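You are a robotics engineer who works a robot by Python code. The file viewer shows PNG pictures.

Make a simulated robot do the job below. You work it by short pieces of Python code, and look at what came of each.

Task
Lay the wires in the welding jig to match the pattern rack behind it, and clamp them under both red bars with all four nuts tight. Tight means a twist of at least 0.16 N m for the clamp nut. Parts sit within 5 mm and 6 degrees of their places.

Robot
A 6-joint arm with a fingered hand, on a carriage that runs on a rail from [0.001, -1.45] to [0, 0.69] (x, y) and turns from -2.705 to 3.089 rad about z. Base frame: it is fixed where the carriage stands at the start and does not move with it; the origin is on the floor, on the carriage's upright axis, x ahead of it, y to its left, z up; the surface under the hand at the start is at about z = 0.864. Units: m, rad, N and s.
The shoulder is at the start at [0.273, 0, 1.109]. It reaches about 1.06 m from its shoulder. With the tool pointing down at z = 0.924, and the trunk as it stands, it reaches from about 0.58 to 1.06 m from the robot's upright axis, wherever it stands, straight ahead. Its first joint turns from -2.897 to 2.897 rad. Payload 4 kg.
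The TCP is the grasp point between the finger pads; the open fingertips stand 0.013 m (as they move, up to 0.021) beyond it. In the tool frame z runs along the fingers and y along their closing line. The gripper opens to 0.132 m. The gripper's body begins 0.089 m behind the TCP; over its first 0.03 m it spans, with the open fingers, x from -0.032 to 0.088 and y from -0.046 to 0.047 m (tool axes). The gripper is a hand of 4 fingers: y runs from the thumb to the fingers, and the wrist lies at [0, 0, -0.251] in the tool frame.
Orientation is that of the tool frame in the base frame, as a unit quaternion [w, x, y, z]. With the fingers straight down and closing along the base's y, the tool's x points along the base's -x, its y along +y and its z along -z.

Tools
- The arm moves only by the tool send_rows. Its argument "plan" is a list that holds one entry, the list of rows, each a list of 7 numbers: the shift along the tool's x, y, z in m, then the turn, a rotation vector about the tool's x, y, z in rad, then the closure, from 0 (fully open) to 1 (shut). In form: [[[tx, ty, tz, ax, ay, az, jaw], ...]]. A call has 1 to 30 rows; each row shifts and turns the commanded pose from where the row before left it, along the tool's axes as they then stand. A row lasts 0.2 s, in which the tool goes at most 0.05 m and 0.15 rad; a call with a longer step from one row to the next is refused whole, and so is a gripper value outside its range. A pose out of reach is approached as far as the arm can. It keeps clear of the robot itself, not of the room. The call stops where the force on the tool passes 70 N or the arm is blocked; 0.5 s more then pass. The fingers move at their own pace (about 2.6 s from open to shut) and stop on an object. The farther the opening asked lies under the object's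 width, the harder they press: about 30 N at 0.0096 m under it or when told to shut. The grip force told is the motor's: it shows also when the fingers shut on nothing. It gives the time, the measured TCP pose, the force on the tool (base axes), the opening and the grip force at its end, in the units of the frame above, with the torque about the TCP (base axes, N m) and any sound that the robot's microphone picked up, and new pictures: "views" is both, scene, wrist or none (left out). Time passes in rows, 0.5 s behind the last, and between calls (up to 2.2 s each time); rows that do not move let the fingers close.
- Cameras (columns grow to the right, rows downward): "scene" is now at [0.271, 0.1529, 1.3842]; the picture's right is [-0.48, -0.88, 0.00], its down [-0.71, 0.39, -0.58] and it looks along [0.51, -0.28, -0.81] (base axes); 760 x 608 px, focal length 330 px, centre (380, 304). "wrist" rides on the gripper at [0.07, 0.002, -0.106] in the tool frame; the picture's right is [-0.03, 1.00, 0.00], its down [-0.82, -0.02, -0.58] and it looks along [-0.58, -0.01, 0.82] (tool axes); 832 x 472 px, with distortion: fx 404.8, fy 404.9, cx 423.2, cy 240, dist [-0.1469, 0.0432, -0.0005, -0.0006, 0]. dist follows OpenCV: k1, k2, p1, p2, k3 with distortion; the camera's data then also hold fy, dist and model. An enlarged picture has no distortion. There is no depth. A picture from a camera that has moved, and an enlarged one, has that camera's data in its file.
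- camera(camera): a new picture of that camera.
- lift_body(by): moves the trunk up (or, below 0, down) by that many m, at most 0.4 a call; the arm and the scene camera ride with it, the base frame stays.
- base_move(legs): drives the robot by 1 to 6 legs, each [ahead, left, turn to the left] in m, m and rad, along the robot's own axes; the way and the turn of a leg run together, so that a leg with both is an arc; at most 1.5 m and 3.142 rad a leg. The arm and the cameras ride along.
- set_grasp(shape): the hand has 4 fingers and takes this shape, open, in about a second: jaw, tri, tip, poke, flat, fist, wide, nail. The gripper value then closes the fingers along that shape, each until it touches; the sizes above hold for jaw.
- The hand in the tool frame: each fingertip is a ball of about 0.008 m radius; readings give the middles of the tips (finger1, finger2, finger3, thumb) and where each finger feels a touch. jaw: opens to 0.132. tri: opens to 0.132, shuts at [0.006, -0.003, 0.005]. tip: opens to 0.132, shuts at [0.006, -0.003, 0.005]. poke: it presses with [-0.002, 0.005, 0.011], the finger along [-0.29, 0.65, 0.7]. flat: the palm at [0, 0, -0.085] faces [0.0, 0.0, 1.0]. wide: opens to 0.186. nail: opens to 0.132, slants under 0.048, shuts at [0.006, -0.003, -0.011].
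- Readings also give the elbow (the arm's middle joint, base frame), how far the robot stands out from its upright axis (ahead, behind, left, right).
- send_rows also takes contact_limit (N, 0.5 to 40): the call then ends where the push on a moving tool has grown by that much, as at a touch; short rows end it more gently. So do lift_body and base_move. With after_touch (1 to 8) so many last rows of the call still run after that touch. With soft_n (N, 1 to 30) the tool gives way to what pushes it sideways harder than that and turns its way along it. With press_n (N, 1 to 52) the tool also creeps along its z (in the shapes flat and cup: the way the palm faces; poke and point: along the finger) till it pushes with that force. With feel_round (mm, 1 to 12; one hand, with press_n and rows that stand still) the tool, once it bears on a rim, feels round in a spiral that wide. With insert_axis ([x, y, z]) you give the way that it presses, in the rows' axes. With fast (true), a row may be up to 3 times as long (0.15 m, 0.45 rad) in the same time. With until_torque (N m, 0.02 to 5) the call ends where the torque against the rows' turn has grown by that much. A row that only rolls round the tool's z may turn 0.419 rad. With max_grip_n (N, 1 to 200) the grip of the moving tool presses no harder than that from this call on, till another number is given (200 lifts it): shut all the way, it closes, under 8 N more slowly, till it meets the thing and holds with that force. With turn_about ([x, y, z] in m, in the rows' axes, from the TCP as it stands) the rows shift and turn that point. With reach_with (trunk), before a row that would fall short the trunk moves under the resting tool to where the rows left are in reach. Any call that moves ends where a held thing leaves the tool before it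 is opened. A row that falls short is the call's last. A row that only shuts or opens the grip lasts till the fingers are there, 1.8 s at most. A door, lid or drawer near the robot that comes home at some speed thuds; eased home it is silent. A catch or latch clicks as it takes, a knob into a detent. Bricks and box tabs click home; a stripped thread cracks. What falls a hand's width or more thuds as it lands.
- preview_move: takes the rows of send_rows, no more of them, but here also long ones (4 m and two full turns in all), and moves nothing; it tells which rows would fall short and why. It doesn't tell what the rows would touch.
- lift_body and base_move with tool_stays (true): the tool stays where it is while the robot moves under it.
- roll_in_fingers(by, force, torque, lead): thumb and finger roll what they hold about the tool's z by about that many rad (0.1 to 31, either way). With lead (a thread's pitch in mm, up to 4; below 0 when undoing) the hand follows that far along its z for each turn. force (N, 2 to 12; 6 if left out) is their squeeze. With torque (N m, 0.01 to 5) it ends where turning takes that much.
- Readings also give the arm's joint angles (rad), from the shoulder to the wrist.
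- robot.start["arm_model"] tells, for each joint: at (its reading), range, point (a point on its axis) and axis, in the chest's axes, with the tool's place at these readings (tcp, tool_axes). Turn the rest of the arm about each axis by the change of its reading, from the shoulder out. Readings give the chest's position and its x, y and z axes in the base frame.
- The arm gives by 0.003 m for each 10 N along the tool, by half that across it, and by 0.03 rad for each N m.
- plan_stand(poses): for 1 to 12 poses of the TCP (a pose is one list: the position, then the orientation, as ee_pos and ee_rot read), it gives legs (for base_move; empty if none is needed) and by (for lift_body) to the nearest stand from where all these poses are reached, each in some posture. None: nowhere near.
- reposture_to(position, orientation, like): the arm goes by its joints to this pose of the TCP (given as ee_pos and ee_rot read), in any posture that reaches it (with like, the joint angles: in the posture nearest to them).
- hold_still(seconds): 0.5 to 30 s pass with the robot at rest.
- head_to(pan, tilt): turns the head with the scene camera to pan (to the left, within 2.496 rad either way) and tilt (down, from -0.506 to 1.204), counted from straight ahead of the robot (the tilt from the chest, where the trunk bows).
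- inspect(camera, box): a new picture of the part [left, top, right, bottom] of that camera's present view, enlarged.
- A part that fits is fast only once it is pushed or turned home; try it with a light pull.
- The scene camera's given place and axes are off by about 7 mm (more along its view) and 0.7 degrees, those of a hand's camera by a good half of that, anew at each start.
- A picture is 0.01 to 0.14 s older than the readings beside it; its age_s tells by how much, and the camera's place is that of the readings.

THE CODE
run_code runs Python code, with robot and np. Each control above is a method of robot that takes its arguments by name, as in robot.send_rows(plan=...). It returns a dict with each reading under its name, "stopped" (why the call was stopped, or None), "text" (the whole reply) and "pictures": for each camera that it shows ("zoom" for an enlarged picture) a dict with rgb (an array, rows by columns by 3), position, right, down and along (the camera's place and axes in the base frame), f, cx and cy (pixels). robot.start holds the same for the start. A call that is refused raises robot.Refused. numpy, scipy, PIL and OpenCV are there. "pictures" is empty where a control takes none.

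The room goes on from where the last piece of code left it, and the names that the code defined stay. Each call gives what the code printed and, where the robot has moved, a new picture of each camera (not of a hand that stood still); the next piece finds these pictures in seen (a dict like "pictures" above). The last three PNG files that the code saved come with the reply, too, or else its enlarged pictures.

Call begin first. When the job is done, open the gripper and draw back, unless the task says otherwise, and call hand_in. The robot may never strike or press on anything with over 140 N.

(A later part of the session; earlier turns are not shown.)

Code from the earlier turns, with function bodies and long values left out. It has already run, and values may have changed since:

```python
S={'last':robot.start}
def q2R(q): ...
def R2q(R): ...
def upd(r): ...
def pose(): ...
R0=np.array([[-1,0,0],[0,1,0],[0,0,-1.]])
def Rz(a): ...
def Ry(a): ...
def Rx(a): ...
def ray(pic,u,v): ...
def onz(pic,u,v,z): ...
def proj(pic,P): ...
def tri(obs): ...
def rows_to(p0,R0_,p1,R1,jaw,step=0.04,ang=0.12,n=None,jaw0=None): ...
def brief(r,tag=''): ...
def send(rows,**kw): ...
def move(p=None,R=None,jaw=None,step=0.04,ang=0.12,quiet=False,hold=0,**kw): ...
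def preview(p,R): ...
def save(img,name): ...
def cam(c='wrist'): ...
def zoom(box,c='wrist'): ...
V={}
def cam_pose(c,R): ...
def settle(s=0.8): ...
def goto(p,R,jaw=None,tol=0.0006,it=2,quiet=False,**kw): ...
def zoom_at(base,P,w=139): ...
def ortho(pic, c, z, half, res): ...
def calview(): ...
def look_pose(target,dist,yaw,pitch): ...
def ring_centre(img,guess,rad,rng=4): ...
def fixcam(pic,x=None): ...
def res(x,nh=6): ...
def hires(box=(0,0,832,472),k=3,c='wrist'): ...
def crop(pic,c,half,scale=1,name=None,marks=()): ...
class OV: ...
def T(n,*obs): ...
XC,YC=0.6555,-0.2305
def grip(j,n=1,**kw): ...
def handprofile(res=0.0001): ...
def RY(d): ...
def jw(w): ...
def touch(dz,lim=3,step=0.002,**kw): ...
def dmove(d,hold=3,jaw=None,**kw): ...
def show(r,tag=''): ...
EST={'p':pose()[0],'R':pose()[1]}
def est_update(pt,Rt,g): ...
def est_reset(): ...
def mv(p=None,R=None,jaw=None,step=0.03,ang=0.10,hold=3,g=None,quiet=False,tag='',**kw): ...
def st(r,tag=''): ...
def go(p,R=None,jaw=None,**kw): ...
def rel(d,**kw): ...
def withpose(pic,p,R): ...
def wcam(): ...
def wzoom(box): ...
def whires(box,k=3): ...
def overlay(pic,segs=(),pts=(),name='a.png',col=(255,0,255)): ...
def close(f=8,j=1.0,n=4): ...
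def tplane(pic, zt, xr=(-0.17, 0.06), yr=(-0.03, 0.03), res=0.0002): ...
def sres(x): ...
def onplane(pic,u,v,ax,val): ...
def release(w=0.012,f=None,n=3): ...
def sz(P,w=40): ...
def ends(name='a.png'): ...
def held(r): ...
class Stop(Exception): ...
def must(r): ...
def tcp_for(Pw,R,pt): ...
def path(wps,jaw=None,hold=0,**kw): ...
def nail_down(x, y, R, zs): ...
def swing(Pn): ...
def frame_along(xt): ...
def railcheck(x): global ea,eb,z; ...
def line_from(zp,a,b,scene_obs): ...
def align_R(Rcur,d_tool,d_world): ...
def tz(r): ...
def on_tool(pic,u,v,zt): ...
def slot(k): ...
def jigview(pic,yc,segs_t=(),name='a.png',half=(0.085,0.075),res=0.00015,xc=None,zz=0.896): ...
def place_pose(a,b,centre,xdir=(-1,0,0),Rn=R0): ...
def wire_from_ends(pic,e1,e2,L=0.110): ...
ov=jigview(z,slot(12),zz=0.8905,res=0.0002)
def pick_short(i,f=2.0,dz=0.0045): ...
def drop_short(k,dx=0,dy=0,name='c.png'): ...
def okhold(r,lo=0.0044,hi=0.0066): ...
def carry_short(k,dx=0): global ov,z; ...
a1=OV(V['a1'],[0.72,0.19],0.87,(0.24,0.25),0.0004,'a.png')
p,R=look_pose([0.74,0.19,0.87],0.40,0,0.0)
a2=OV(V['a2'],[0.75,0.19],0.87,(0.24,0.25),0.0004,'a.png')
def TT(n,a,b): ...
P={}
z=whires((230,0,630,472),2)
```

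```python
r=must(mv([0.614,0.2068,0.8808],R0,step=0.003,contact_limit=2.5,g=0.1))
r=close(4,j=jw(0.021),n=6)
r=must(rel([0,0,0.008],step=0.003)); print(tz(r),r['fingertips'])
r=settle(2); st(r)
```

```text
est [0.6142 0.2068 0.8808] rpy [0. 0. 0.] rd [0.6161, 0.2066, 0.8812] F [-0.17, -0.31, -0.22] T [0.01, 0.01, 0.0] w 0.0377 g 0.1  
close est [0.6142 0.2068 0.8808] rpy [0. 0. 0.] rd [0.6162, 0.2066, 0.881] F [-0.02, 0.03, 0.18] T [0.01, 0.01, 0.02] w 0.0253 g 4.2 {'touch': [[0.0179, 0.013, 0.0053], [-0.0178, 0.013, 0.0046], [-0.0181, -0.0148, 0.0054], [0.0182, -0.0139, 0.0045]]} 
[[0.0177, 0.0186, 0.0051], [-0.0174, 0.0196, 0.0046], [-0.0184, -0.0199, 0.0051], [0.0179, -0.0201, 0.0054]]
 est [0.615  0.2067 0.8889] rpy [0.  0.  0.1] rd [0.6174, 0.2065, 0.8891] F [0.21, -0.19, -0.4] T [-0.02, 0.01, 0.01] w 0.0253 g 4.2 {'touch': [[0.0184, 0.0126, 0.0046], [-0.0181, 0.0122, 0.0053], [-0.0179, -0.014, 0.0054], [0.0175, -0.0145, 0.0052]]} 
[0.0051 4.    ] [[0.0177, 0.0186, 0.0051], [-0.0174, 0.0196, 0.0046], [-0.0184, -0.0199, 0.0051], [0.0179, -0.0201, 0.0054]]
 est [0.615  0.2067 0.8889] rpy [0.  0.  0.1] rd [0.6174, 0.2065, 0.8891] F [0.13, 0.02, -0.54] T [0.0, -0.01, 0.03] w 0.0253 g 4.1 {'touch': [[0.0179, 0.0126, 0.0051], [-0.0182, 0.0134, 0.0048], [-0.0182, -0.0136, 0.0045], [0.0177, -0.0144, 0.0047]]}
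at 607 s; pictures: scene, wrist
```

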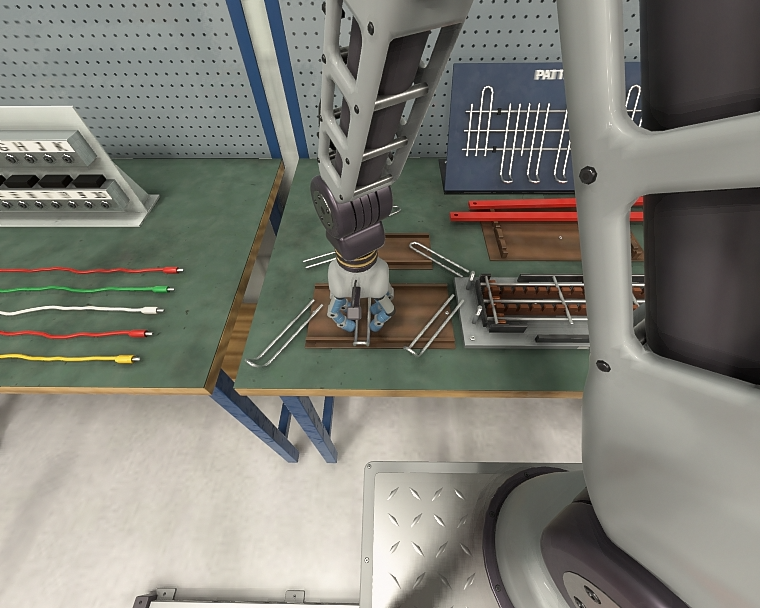

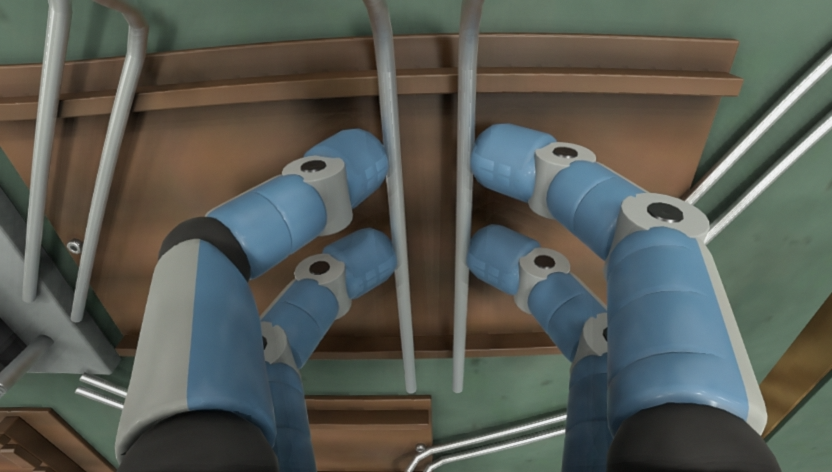

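```python
def carry2(x,y,R=R0,lo=0.002,hi=0.0068,zh=0.945):
    p=EST['p'].copy()
    r=must(mv([p[0],p[1],p[2]+0.015],step=0.005,hold=0,quiet=True)); print(tz(r))
    if not okhold(r,lo,hi): raise Stop('bad hold')
    r=must(mv([p[0],p[1],zh],step=0.010,hold=0,quiet=True)); print(tz(r))
    if not okhold(r,lo,hi): raise Stop('bad hold')
    r=must(mv([x,y,zh],R,step=0.02,ang=0.06,hold=0,quiet=True)); print(tz(r))
    r=must(go([x,y,0.916],R,step=0.008)); print(tz(r))
def check2(y,xc=None):
    global z,ov
    z=whires((130,0,730,460),3)
    ov=jigview(z,y,half=(0.085,0.06),xc=XC+0.015 if xc is None else xc)
carry2(0.6115,slot(13.5)); check2(slot(13.5))
```

```text
[0.0045 4.    ]
[0.005 4.   ]
[0.0056 4.    ]
 est [ 0.6114 -0.3299  0.9158] rpy [-0.1 -0.  -0.1] rd [0.611, -0.3311, 0.9152] F [-0.11, 0.0, -0.7] T [0.01, -0.03, -0.02] w 0.0264 g 3.4 {'touch': [[0.0173, 0.0126, 0.0057], [-0.0174, 0.0129, 0.0053], [-0.0182, -0.0141, 0.0061], [0.0182, -0.0137, 0.0068]]} 
[0.006 4.   ]
at 618 s; pictures: scene, wrist, a.png
```

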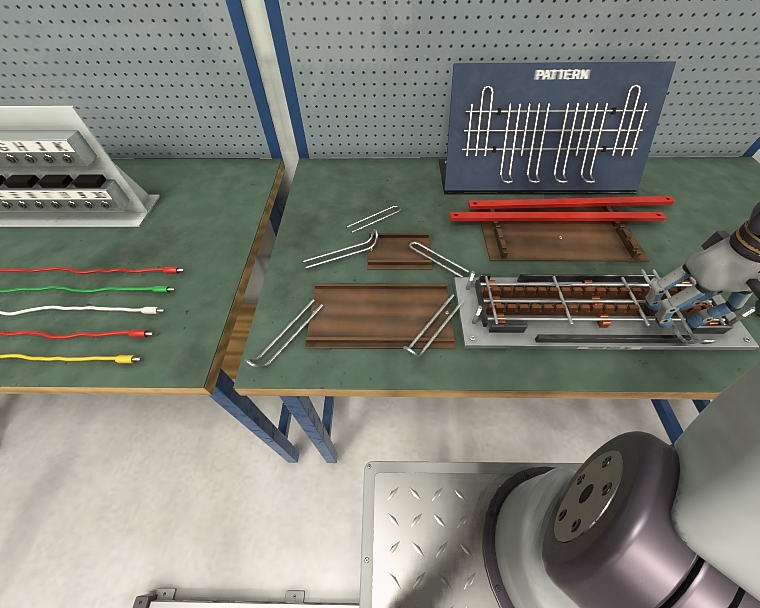

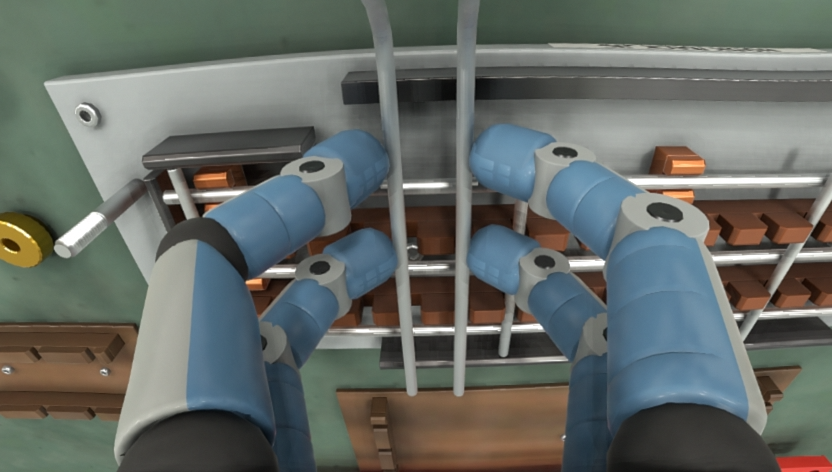

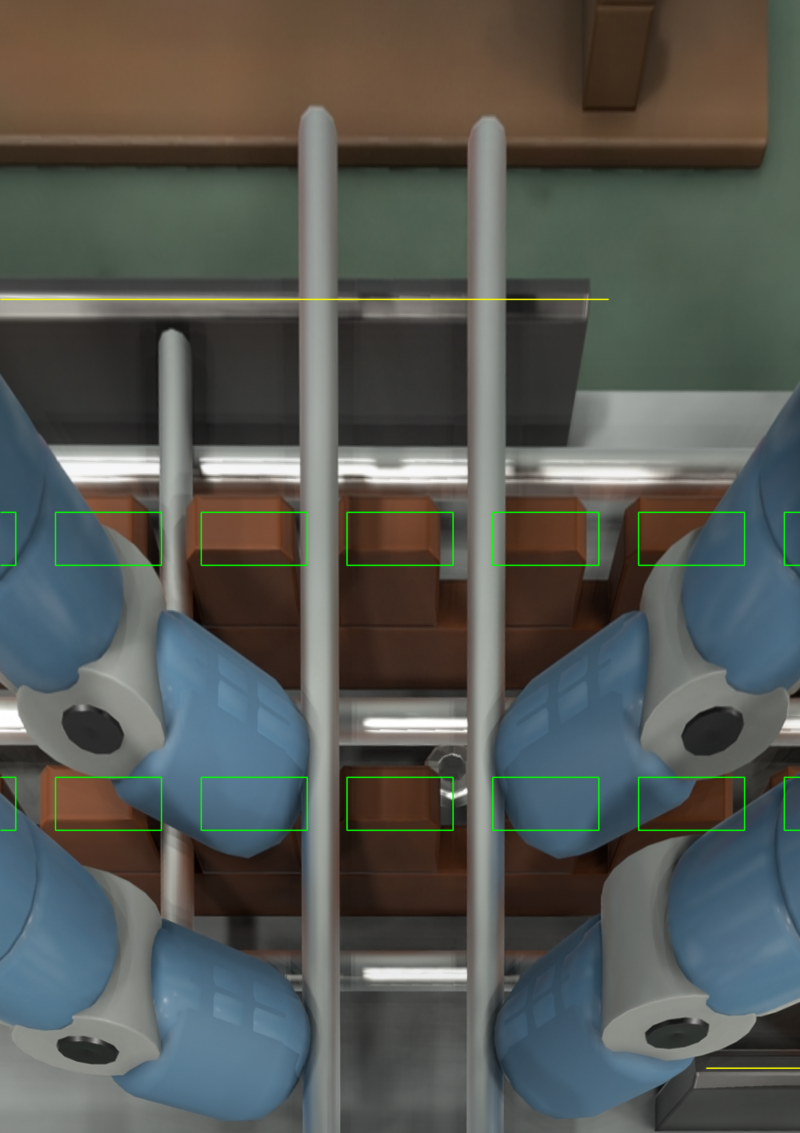

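```python
def w_of(t): return EST['p']+EST['R']@t
eL=on_tool(*ov.o(317,127),0.0058); eR=on_tool(*ov.o(488,137),0.0058); print(eL,eR,np.linalg.norm(eL-eR),w_of(eL),w_of(eR),XC+0.056+0.001)
dx=(XC+0.001+0.0545)-(w_of(eL)[0]+w_of(eR)[0])/2; print(dx)
r=rel([np.clip(dx,-0.003,0.003),0.0024,-0.003],step=0.002,g=0,contact_limit=2.5)
check2(slot(13.5))
```

```text
[-0.104   0.0116  0.0058] [-0.1027 -0.0113  0.0058] 0.022910292711215124 [ 0.7154 -0.3185  0.91  ] [ 0.7141 -0.3414  0.91  ] 0.7125
-0.0037537362184644207
 est [ 0.6084 -0.3275  0.9128] rpy [-0.1 -0.  -0.1] rd [0.6095, -0.3287, 0.9127] F [-0.19, -0.02, -0.48] T [0.01, 0.02, 0.0] w 0.0264 g 4.2 {'touch': [[0.0181, 0.0134, 0.0061], [-0.0179, 0.013, 0.0052], [-0.0188, -0.014, 0.0057], [0.018, -0.0141, 0.0057]]}
at 619 s; pictures: scene, wrist, a.png
```

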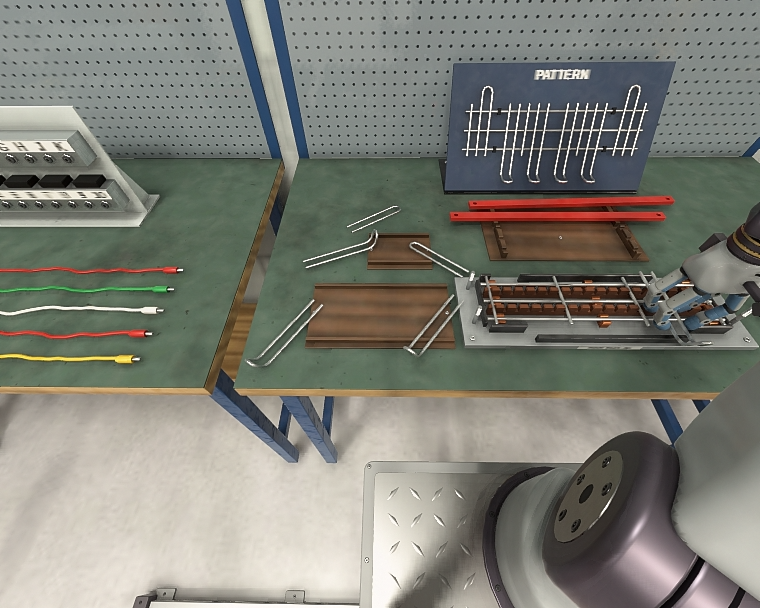

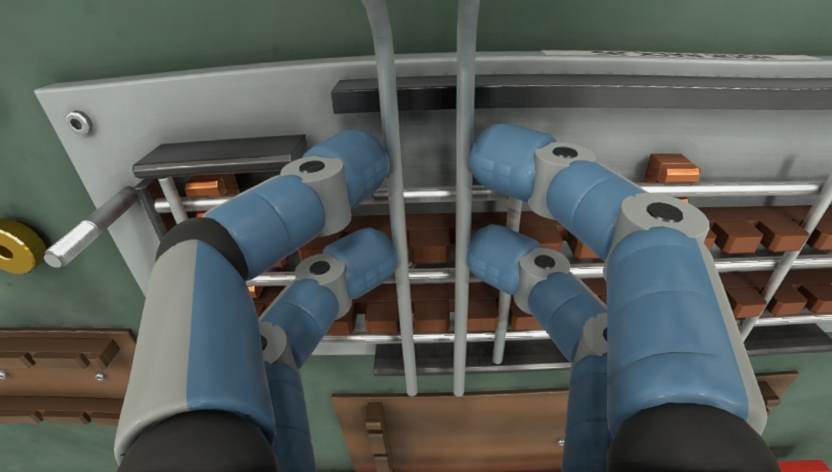

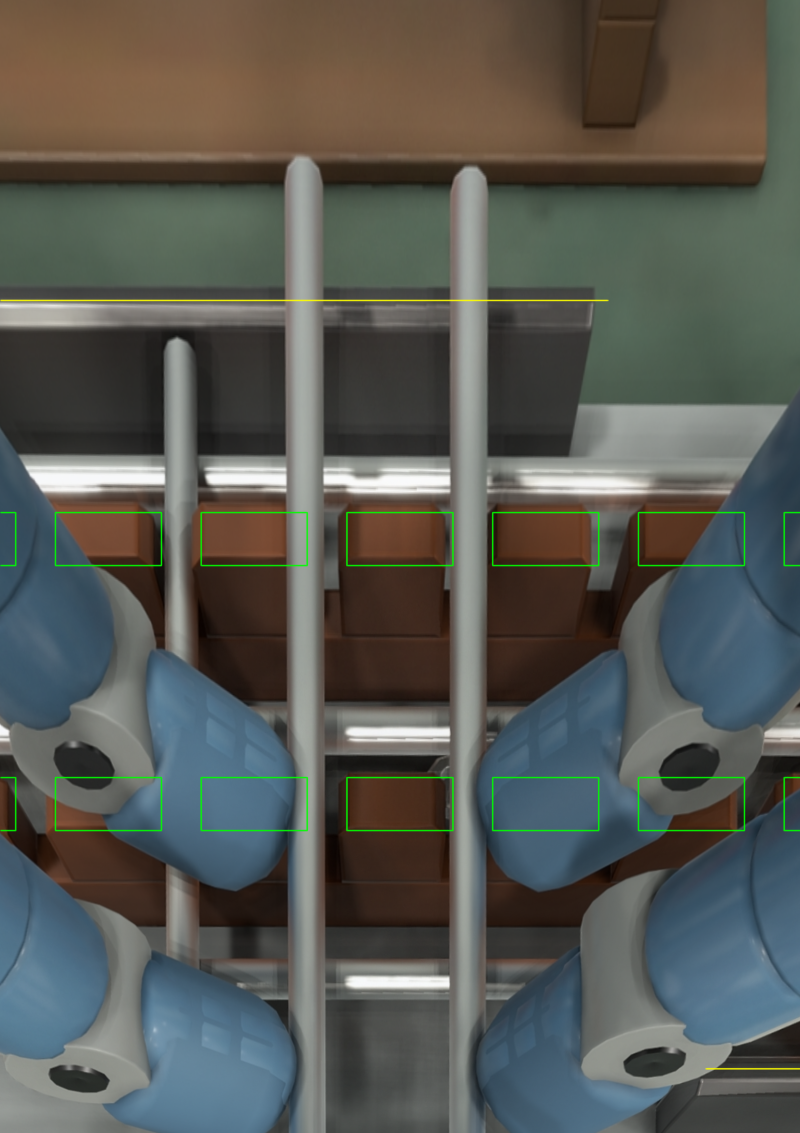

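```python
def drop2(y,dx=0,dy=0,zf=0.9100,name='a.png',xc=None):
    global z,ov
    p=EST['p']+[dx,dy,0]
    r=mv(p,EST['R'],step=0.002,hold=1,g=0,quiet=True)
    p[2]=zf
    r=mv(p,EST['R'],step=0.0015,hold=2,contact_limit=2.5,g=0)
    release(0.034)
    must(rel([0,0,0.045],step=0.012,quiet=True))
    r=mv(jaw=jw(0.07),quiet=True)
    z=whires((250,0,610,400),3)
    ov=jigview(z,y,zz=0.8905,res=0.00025,half=(0.09,0.06),xc=XC-0.005 if xc is None else xc,name=name)
drop2(slot(13.5),0.0042,-0.0008)
```

```text
est [ 0.6127 -0.3287  0.9109] rpy [-0.2 -0.  -0.3] rd [0.6127, -0.3287, 0.9109] F [0.05, 0.6, 1.0] T [0.02, -0.01, 0.03] w 0.0264 g 4.0 {'touch': [[0.0176, 0.014, 0.006], [-0.0192, 0.0144, 0.0067], [-0.018, -0.0149, 0.0052], [0.0173, -0.0136, 0.0066]]} stopped in row 4: the force on the tool changed by as much as was asked; the commanded pose now lies on the row's line, as far along as the tool got
open est [ 0.6127 -0.3287  0.9109] rpy [-0.2 -0.  -0.3] rd [0.6127, -0.3286, 0.911] F [-0.02, -0.35, 0.42] T [0.0, -0.01, -0.02] w 0.0323 g 0.0
at 627 s; pictures: scene, wrist, a.png
```

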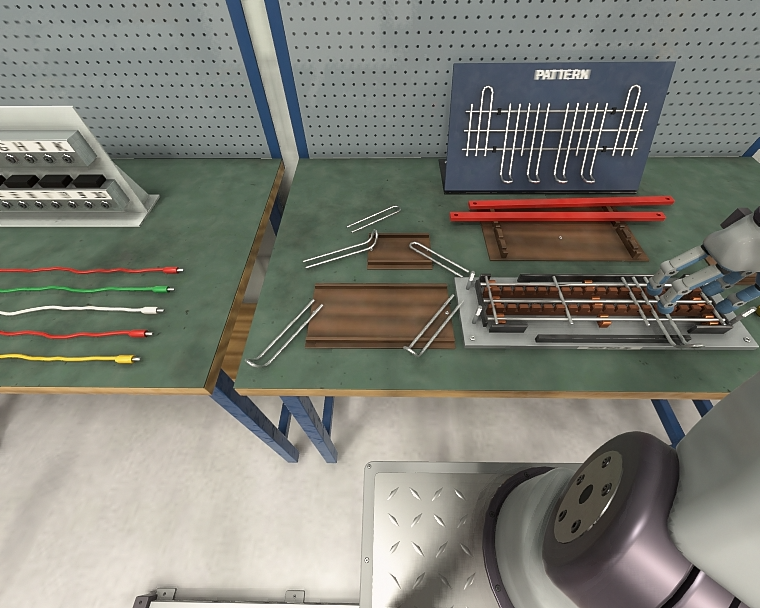

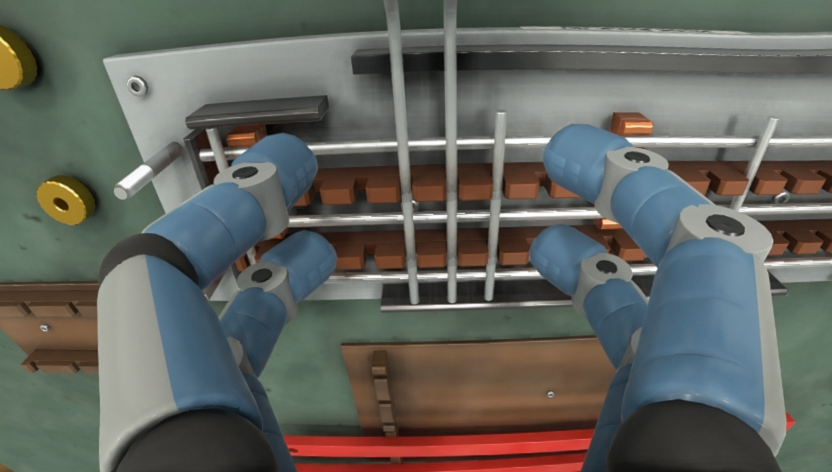

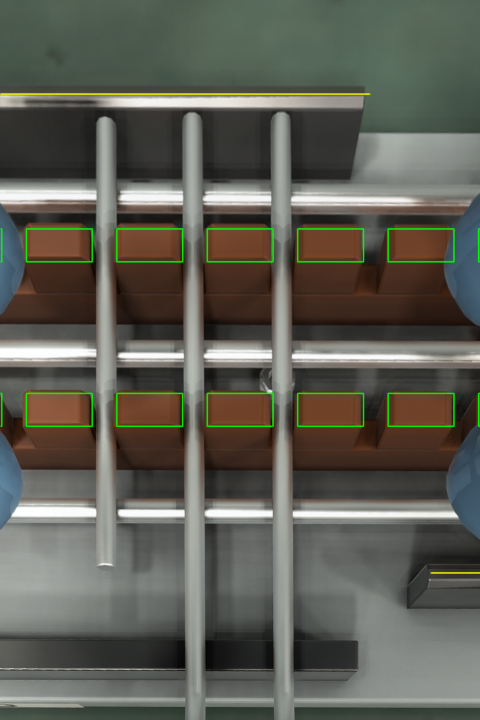

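```python
E=np.array([0.669,0.0234,0.8738]); yaw=-37.0
d=np.array([np.cos(np.radians(yaw)),np.sin(np.radians(yaw)),-0.02]); R=frame_along(-d)
g=E-d*0.096; print(g)
must(mv([0.62,-0.2,0.98],R0,quiet=True,hold=0))
must(go([g[0],g[1],0.98],R,jaw=jw(0.034),quiet=True))
must(go([g[0],g[1],0.925],R,step=0.015))
z=whires((130,0,730,440),3)
h2=OV(z,[0.615,0.065],0.8745,(0.075,0.075),0.00015,'a.png')
```

```text
[0.5923 0.0812 0.8757]
 est [0.5925 0.0813 0.9254] rpy [  0.    1.1 -36.9] rd [0.5932, 0.0816, 0.9267] F [-0.11, 0.21, -0.28] T [-0.02, 0.01, 0.0] w 0.0333 g 0.1
at 635 s; pictures: scene, wrist, a.png
```

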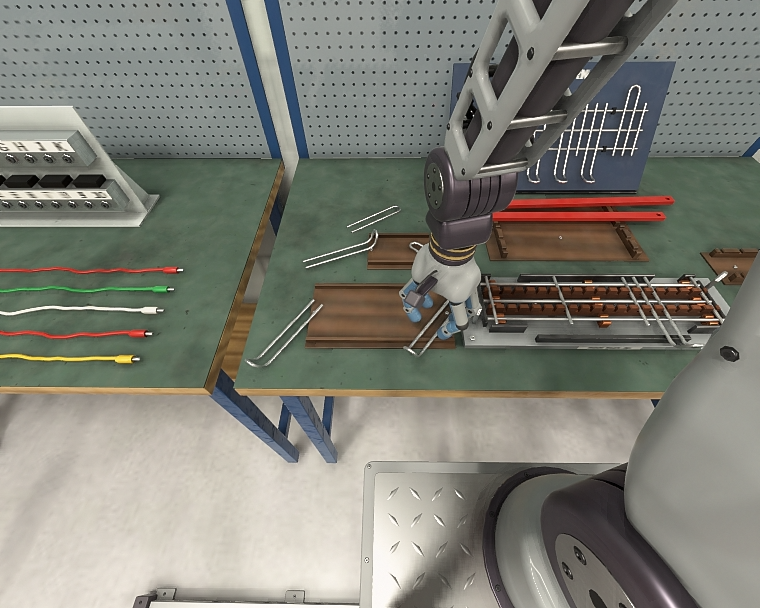

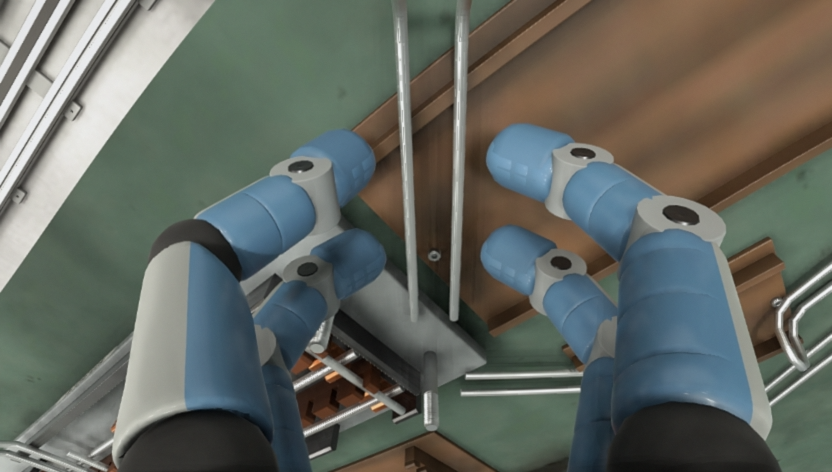

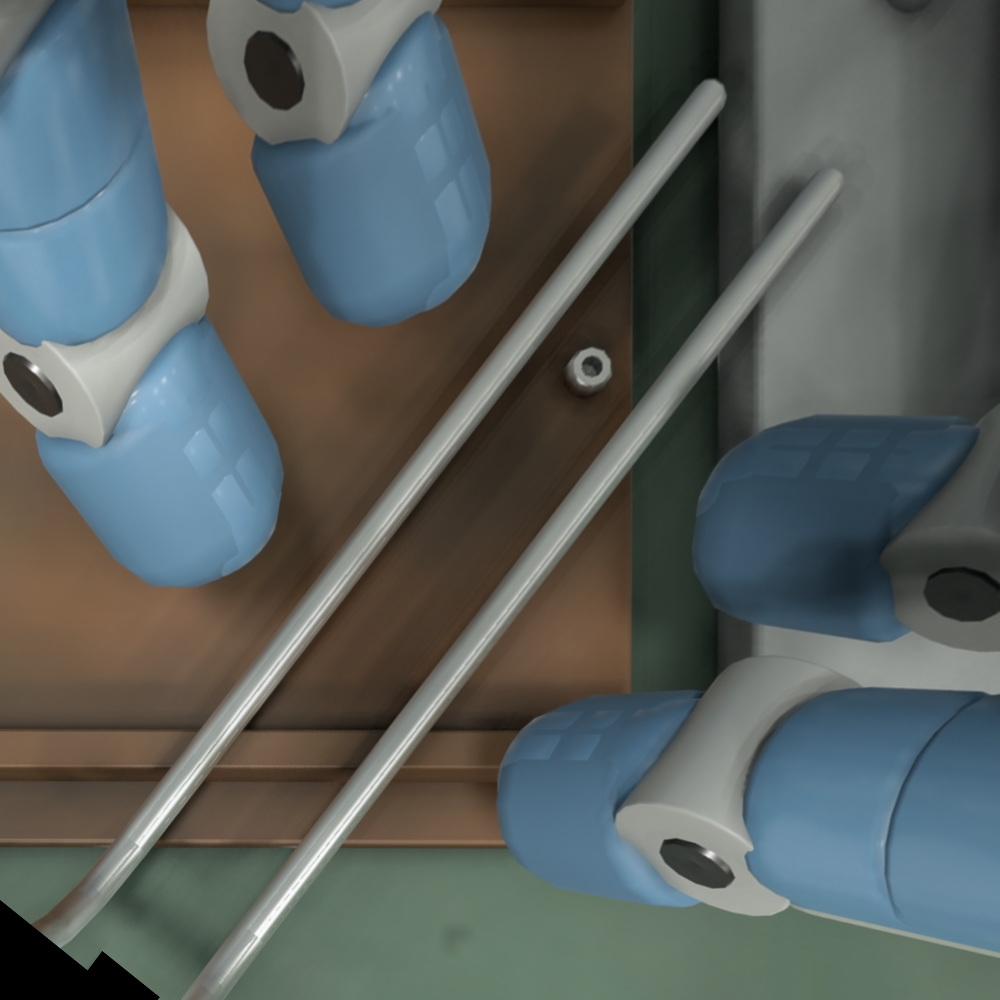

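```python
E=(h2.at(712,97,0.8742)+h2.at(829,187,0.8735))/2; B=(h2.at(133,850,0.8763)+h2.at(254,937,0.8763))/2
d=(E-B)/np.linalg.norm(E-B); R=frame_along(-d); print(E,B,np.degrees(np.arctan2(d[1],d[0])),np.linalg.norm(E-B))
print('rib',h2.at(500,730,0.8735),h2.at(500,766,0.8735))
for s_ in (0.094,0.096,0.098):
    g=E-d*s_; print(s_,[np.round((g+R@[x,y,0])[0],4) for x,y in ((0.018,-0.0205),(0.018,-0.025),(-0.018,-0.0205),(-0.018,-0.025),(0.018,0.0205))])
g=E-d*0.0965; tcp=g-R@[0,-0.0003,0.0048]; print(tcp)
must(go(tcp+[0,0,0.015],R,step=0.01,quiet=True))
r=mv(tcp,R,step=0.0015,contact_limit=2.5,g=0.1)
```

```text
[0.6692 0.024  0.8739] [0.5558 0.1111 0.8763] -37.5111796807907 0.14300890716284412
rib [0.5808 0.0647 0.8735] [0.5753 0.0647 0.8735]
0.094 [np.float64(0.5679), np.float64(0.5652), np.float64(0.5964), np.float64(0.5937), np.float64(0.5929)]
0.096 [np.float64(0.5663), np.float64(0.5636), np.float64(0.5949), np.float64(0.5921), np.float64(0.5913)]
0.098 [np.float64(0.5647), np.float64(0.562), np.float64(0.5933), np.float64(0.5905), np.float64(0.5897)]
[0.5929 0.083  0.8803]
 est [0.593  0.0829 0.8803] rpy [ -0.    1.  -37.5] rd [0.5935, 0.0828, 0.8806] F [0.07, 0.19, 0.19] T [0.0, 0.0, 0.02] w 0.0333 g 0.2
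at 640 s; pictures: scene, wrist
```

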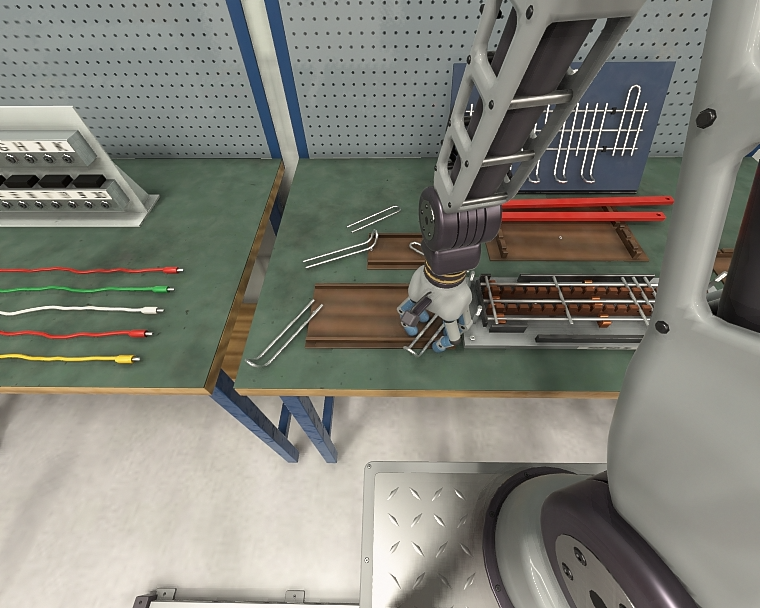

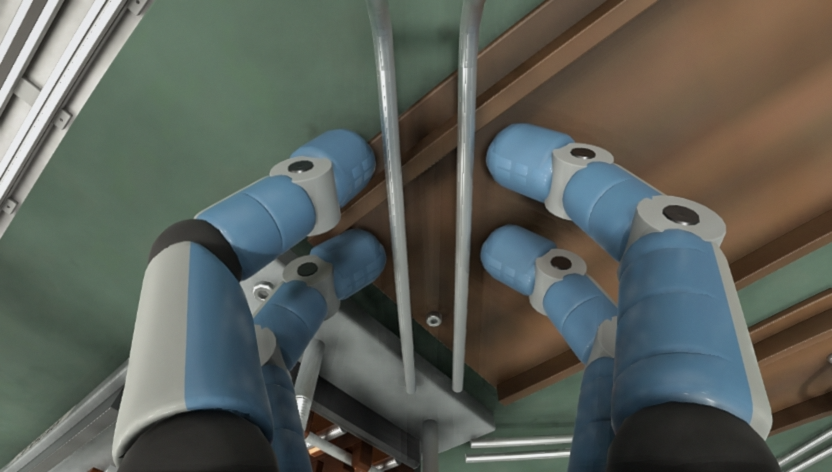

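```python
r=close(4,j=jw(0.021),n=6)
r=must(rel([0,0,0.008],step=0.003)); print(tz(r))
if okhold(r,0.003,0.0062):
    carry2(XC+0.0545-0.0965,slot(10.5)+0.001); check2(slot(10.5))
```

```text
close est [0.593  0.0829 0.8803] rpy [ -0.    1.  -37.5] rd [0.5935, 0.0828, 0.8805] F [-0.11, 0.04, -0.03] T [-0.01, -0.01, 0.03] w 0.0264 g 4.0 {'touch': [[0.0177, 0.0141, 0.0039], [-0.0187, 0.0143, 0.004], [-0.0175, -0.0133, 0.0042], [0.0181, -0.0132, 0.0049]]} 
[[0.0173, 0.0202, 0.0046], [-0.0186, 0.0198, 0.0043], [-0.0186, -0.0195, 0.0044], [0.0178, -0.0188, 0.0051]]
 est [0.5925 0.0836 0.8871] rpy [ -0.    1.1 -37.3] rd [0.5925, 0.0836, 0.8871] F [0.02, 0.13, -0.31] T [-0.02, 0.02, 0.02] w 0.0183 g 2.8  stopped in row 6: the held thing left the tool; the commanded pose is now the measured one
Traceback (most recent call last):
  File "code86", line 3, in <module>
    r=must(rel([0,0,0.008],step=0.003)); print(tz(r))
  File "code36", line 4, in must
    if r['stopped']: raise Stop(r['stopped'])
                     ^^^^^^^^^^^^^^^^^^^^^^^^
Stop: stopped in row 6: the held thing left the tool; the commanded pose is now the measured one
at 644 s; pictures: scene, wrist
```

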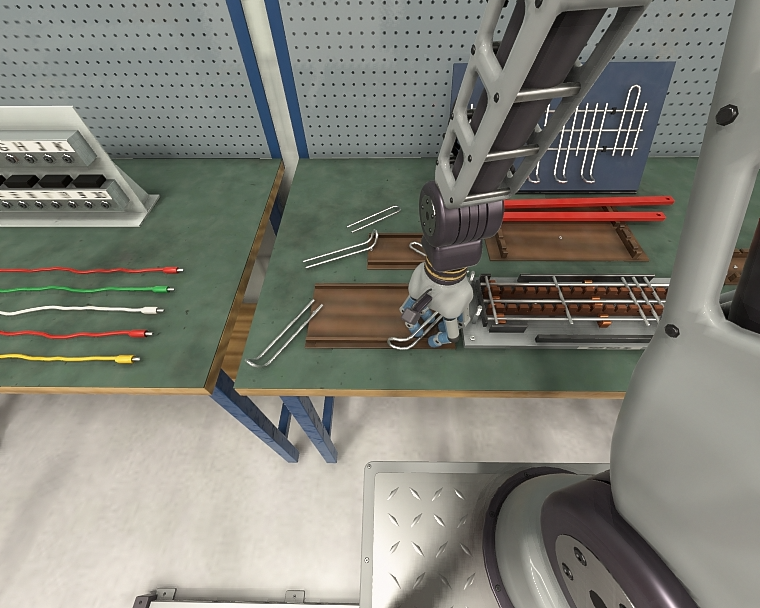

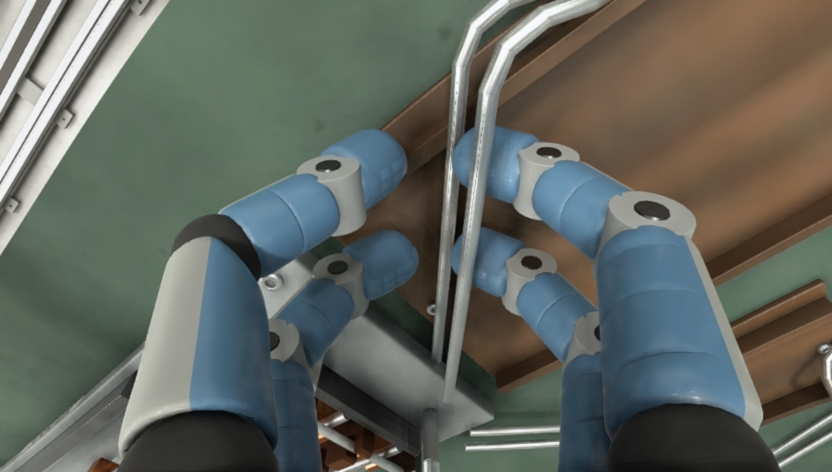

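```python
r=settle(1); st(r); print(r['fingertips'])
z=whires((280,0,640,440),2); save(z['rgb'],'a.png')
zz=zoom([370,270,480,370],'scene'); save(zz['rgb'],'b.png')
```

```text
est [0.5925 0.0836 0.8871] rpy [ -0.    1.1 -37.3] rd [0.5924, 0.0835, 0.8871] F [-0.26, 0.28, -0.4] T [-0.01, -0.03, 0.03] w 0.0198 g 0.0  
[[0.0187, 0.0186, 0.0067], [-0.0182, 0.0177, 0.0063], [-0.0178, -0.0174, 0.0056], [0.0172, -0.0181, 0.0061]]
at 645 s; pictures: scene, wrist, a.png, b.png
```

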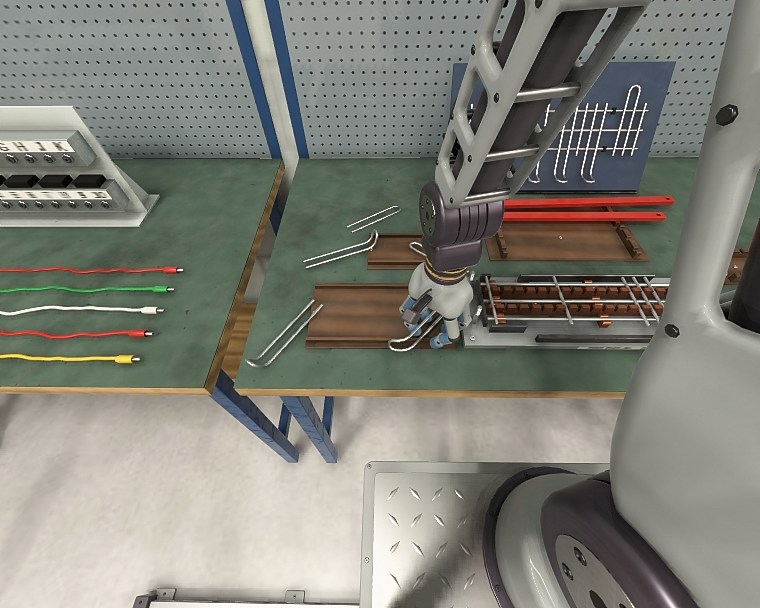

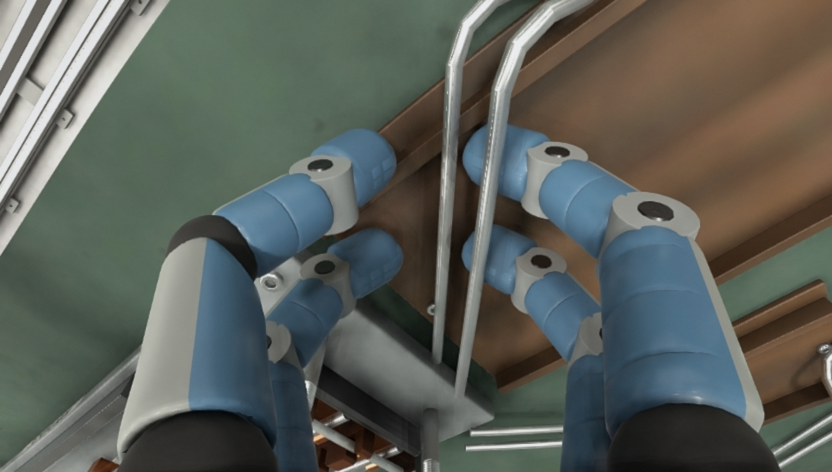

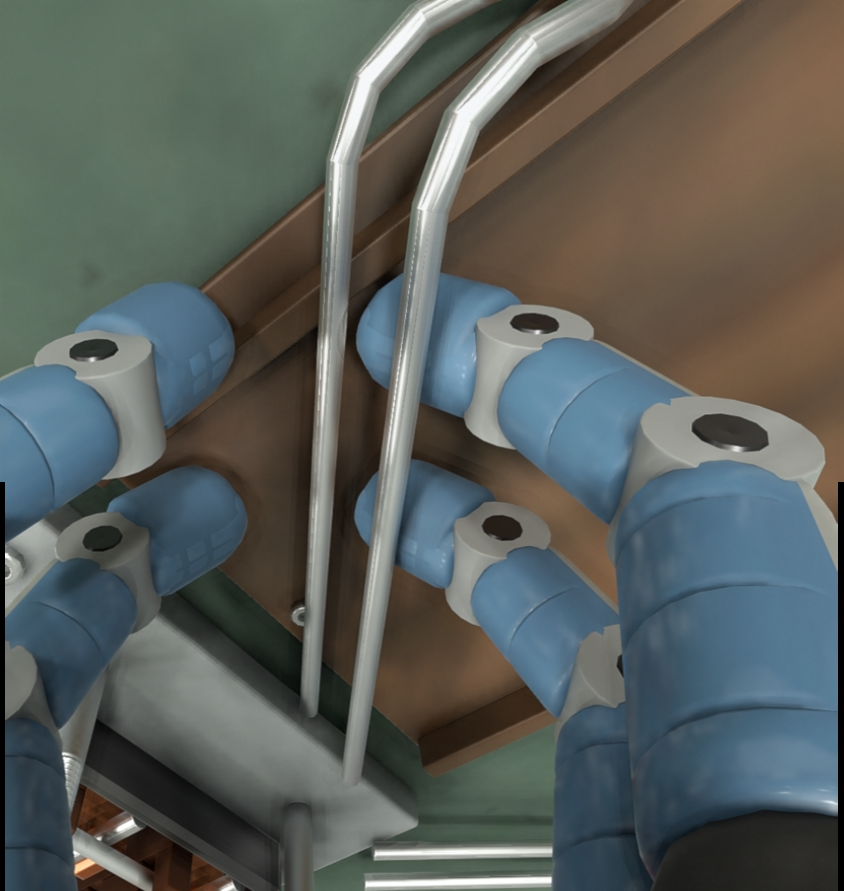

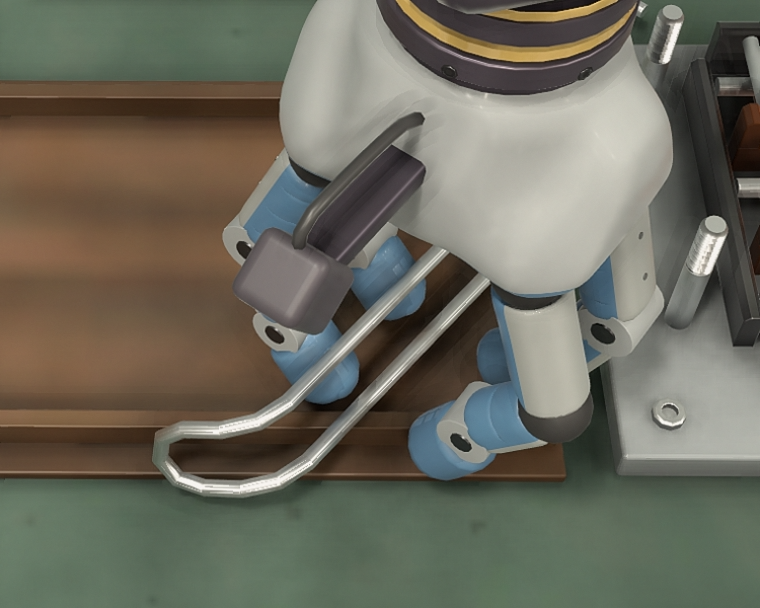

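```python
R=EST['R']; yv=R[:,1].copy(); yv[2]=0
r=rel(-yv*0.005+[0,0,0.0115],step=0.0012,g=0)
z1=whires((280,0,640,440),2)
save(z1['rgb'],'a.png')
```

```text
est [0.5895 0.0796 0.8986] rpy [ -0.    1.1 -37.3] rd [0.5891, 0.0795, 0.8987] F [-0.05, 0.21, 0.1] T [0.02, -0.01, -0.01] w 0.0198 g 0.1
at 648 s; pictures: scene, wrist, a.png
```

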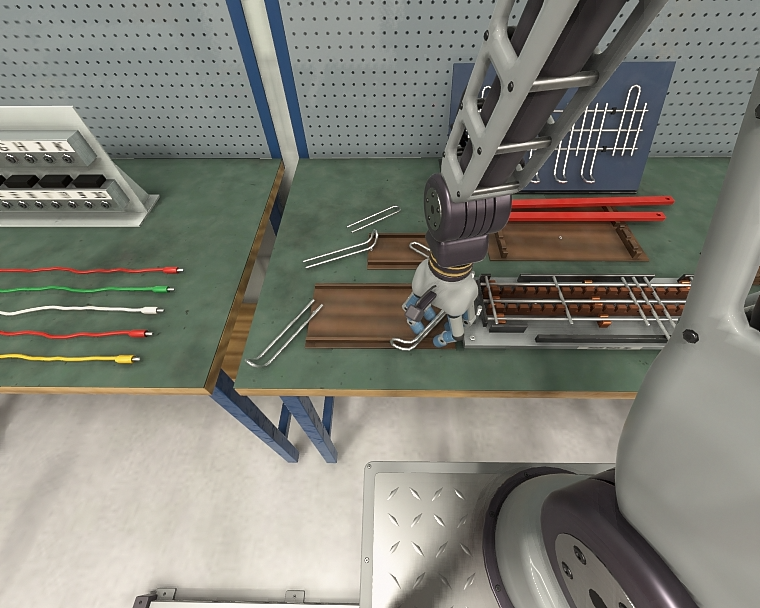

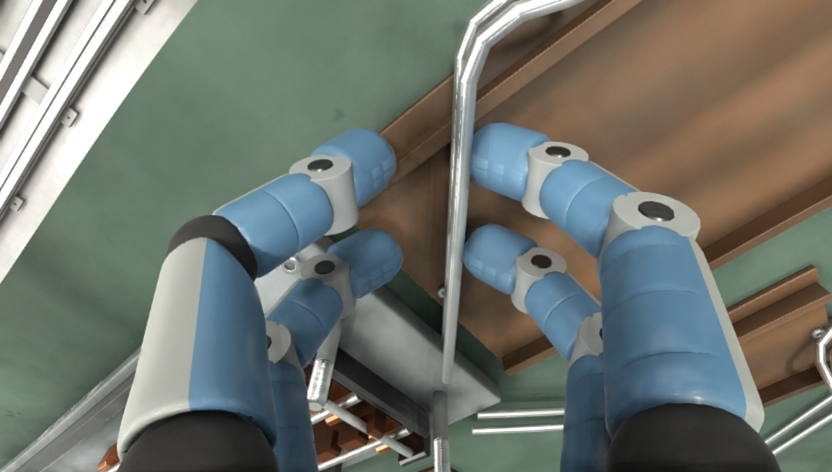

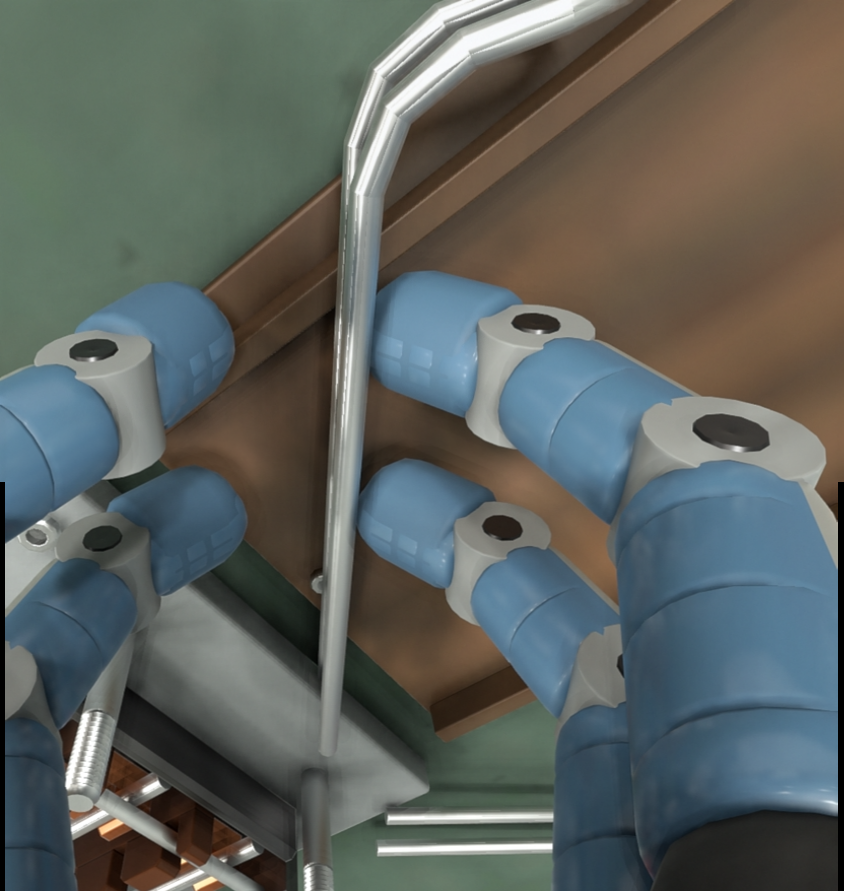

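```python
r=rel(-yv*0.015+[0,0,-0.0015],step=0.0012,g=0,contact_limit=4)
z1=wcam(); save(z1['rgb'],'b.png')
```

```text
est [0.5804 0.0677 0.8971] rpy [ -0.    1.1 -37.3] rd [0.5796, 0.067, 0.8974] F [-0.22, -0.39, 0.24] T [0.01, 0.02, 0.01] w 0.0199 g 0.1
at 652 s; pictures: scene, wrist, b.png
```

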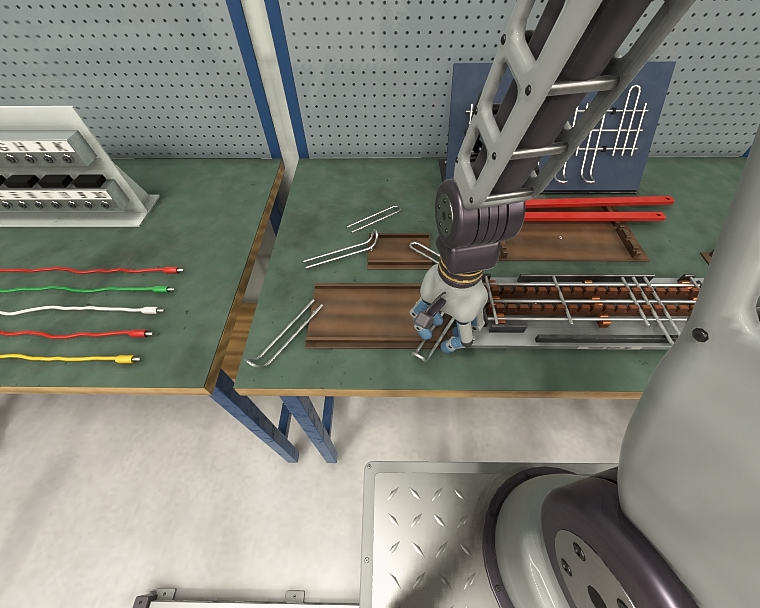

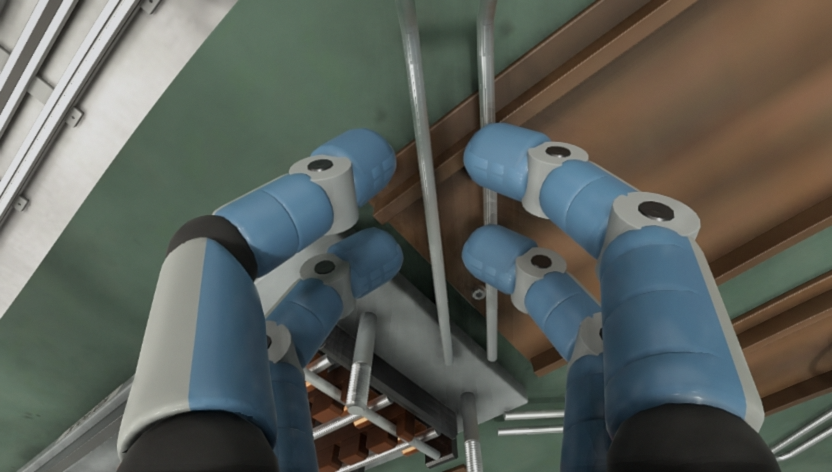

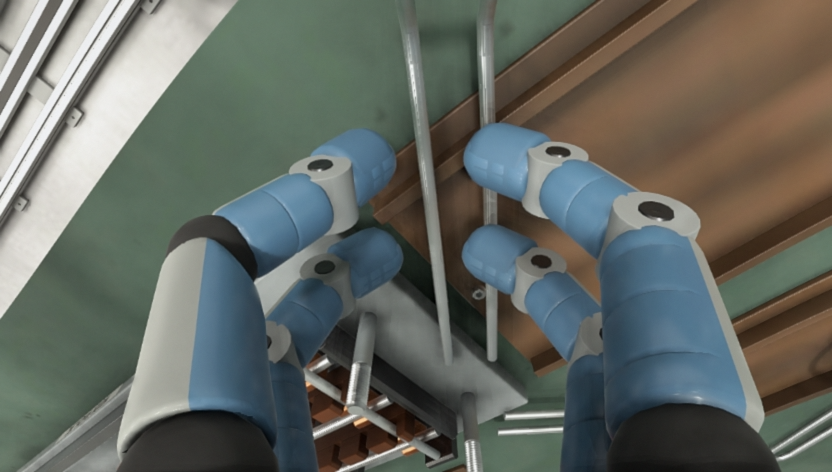

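```python
must(rel([0,0,0.04],step=0.012,quiet=True))
must(go(EST['p']+yv*0.008,RY(-35),jaw=jw(0.07),quiet=True))
z=whires((130,0,730,440),3)
h2=OV(z,[0.605,0.055],0.8745,(0.075,0.075),0.00015,'a.png')
```

```text
at 655 s; pictures: scene, wrist, a.png
```

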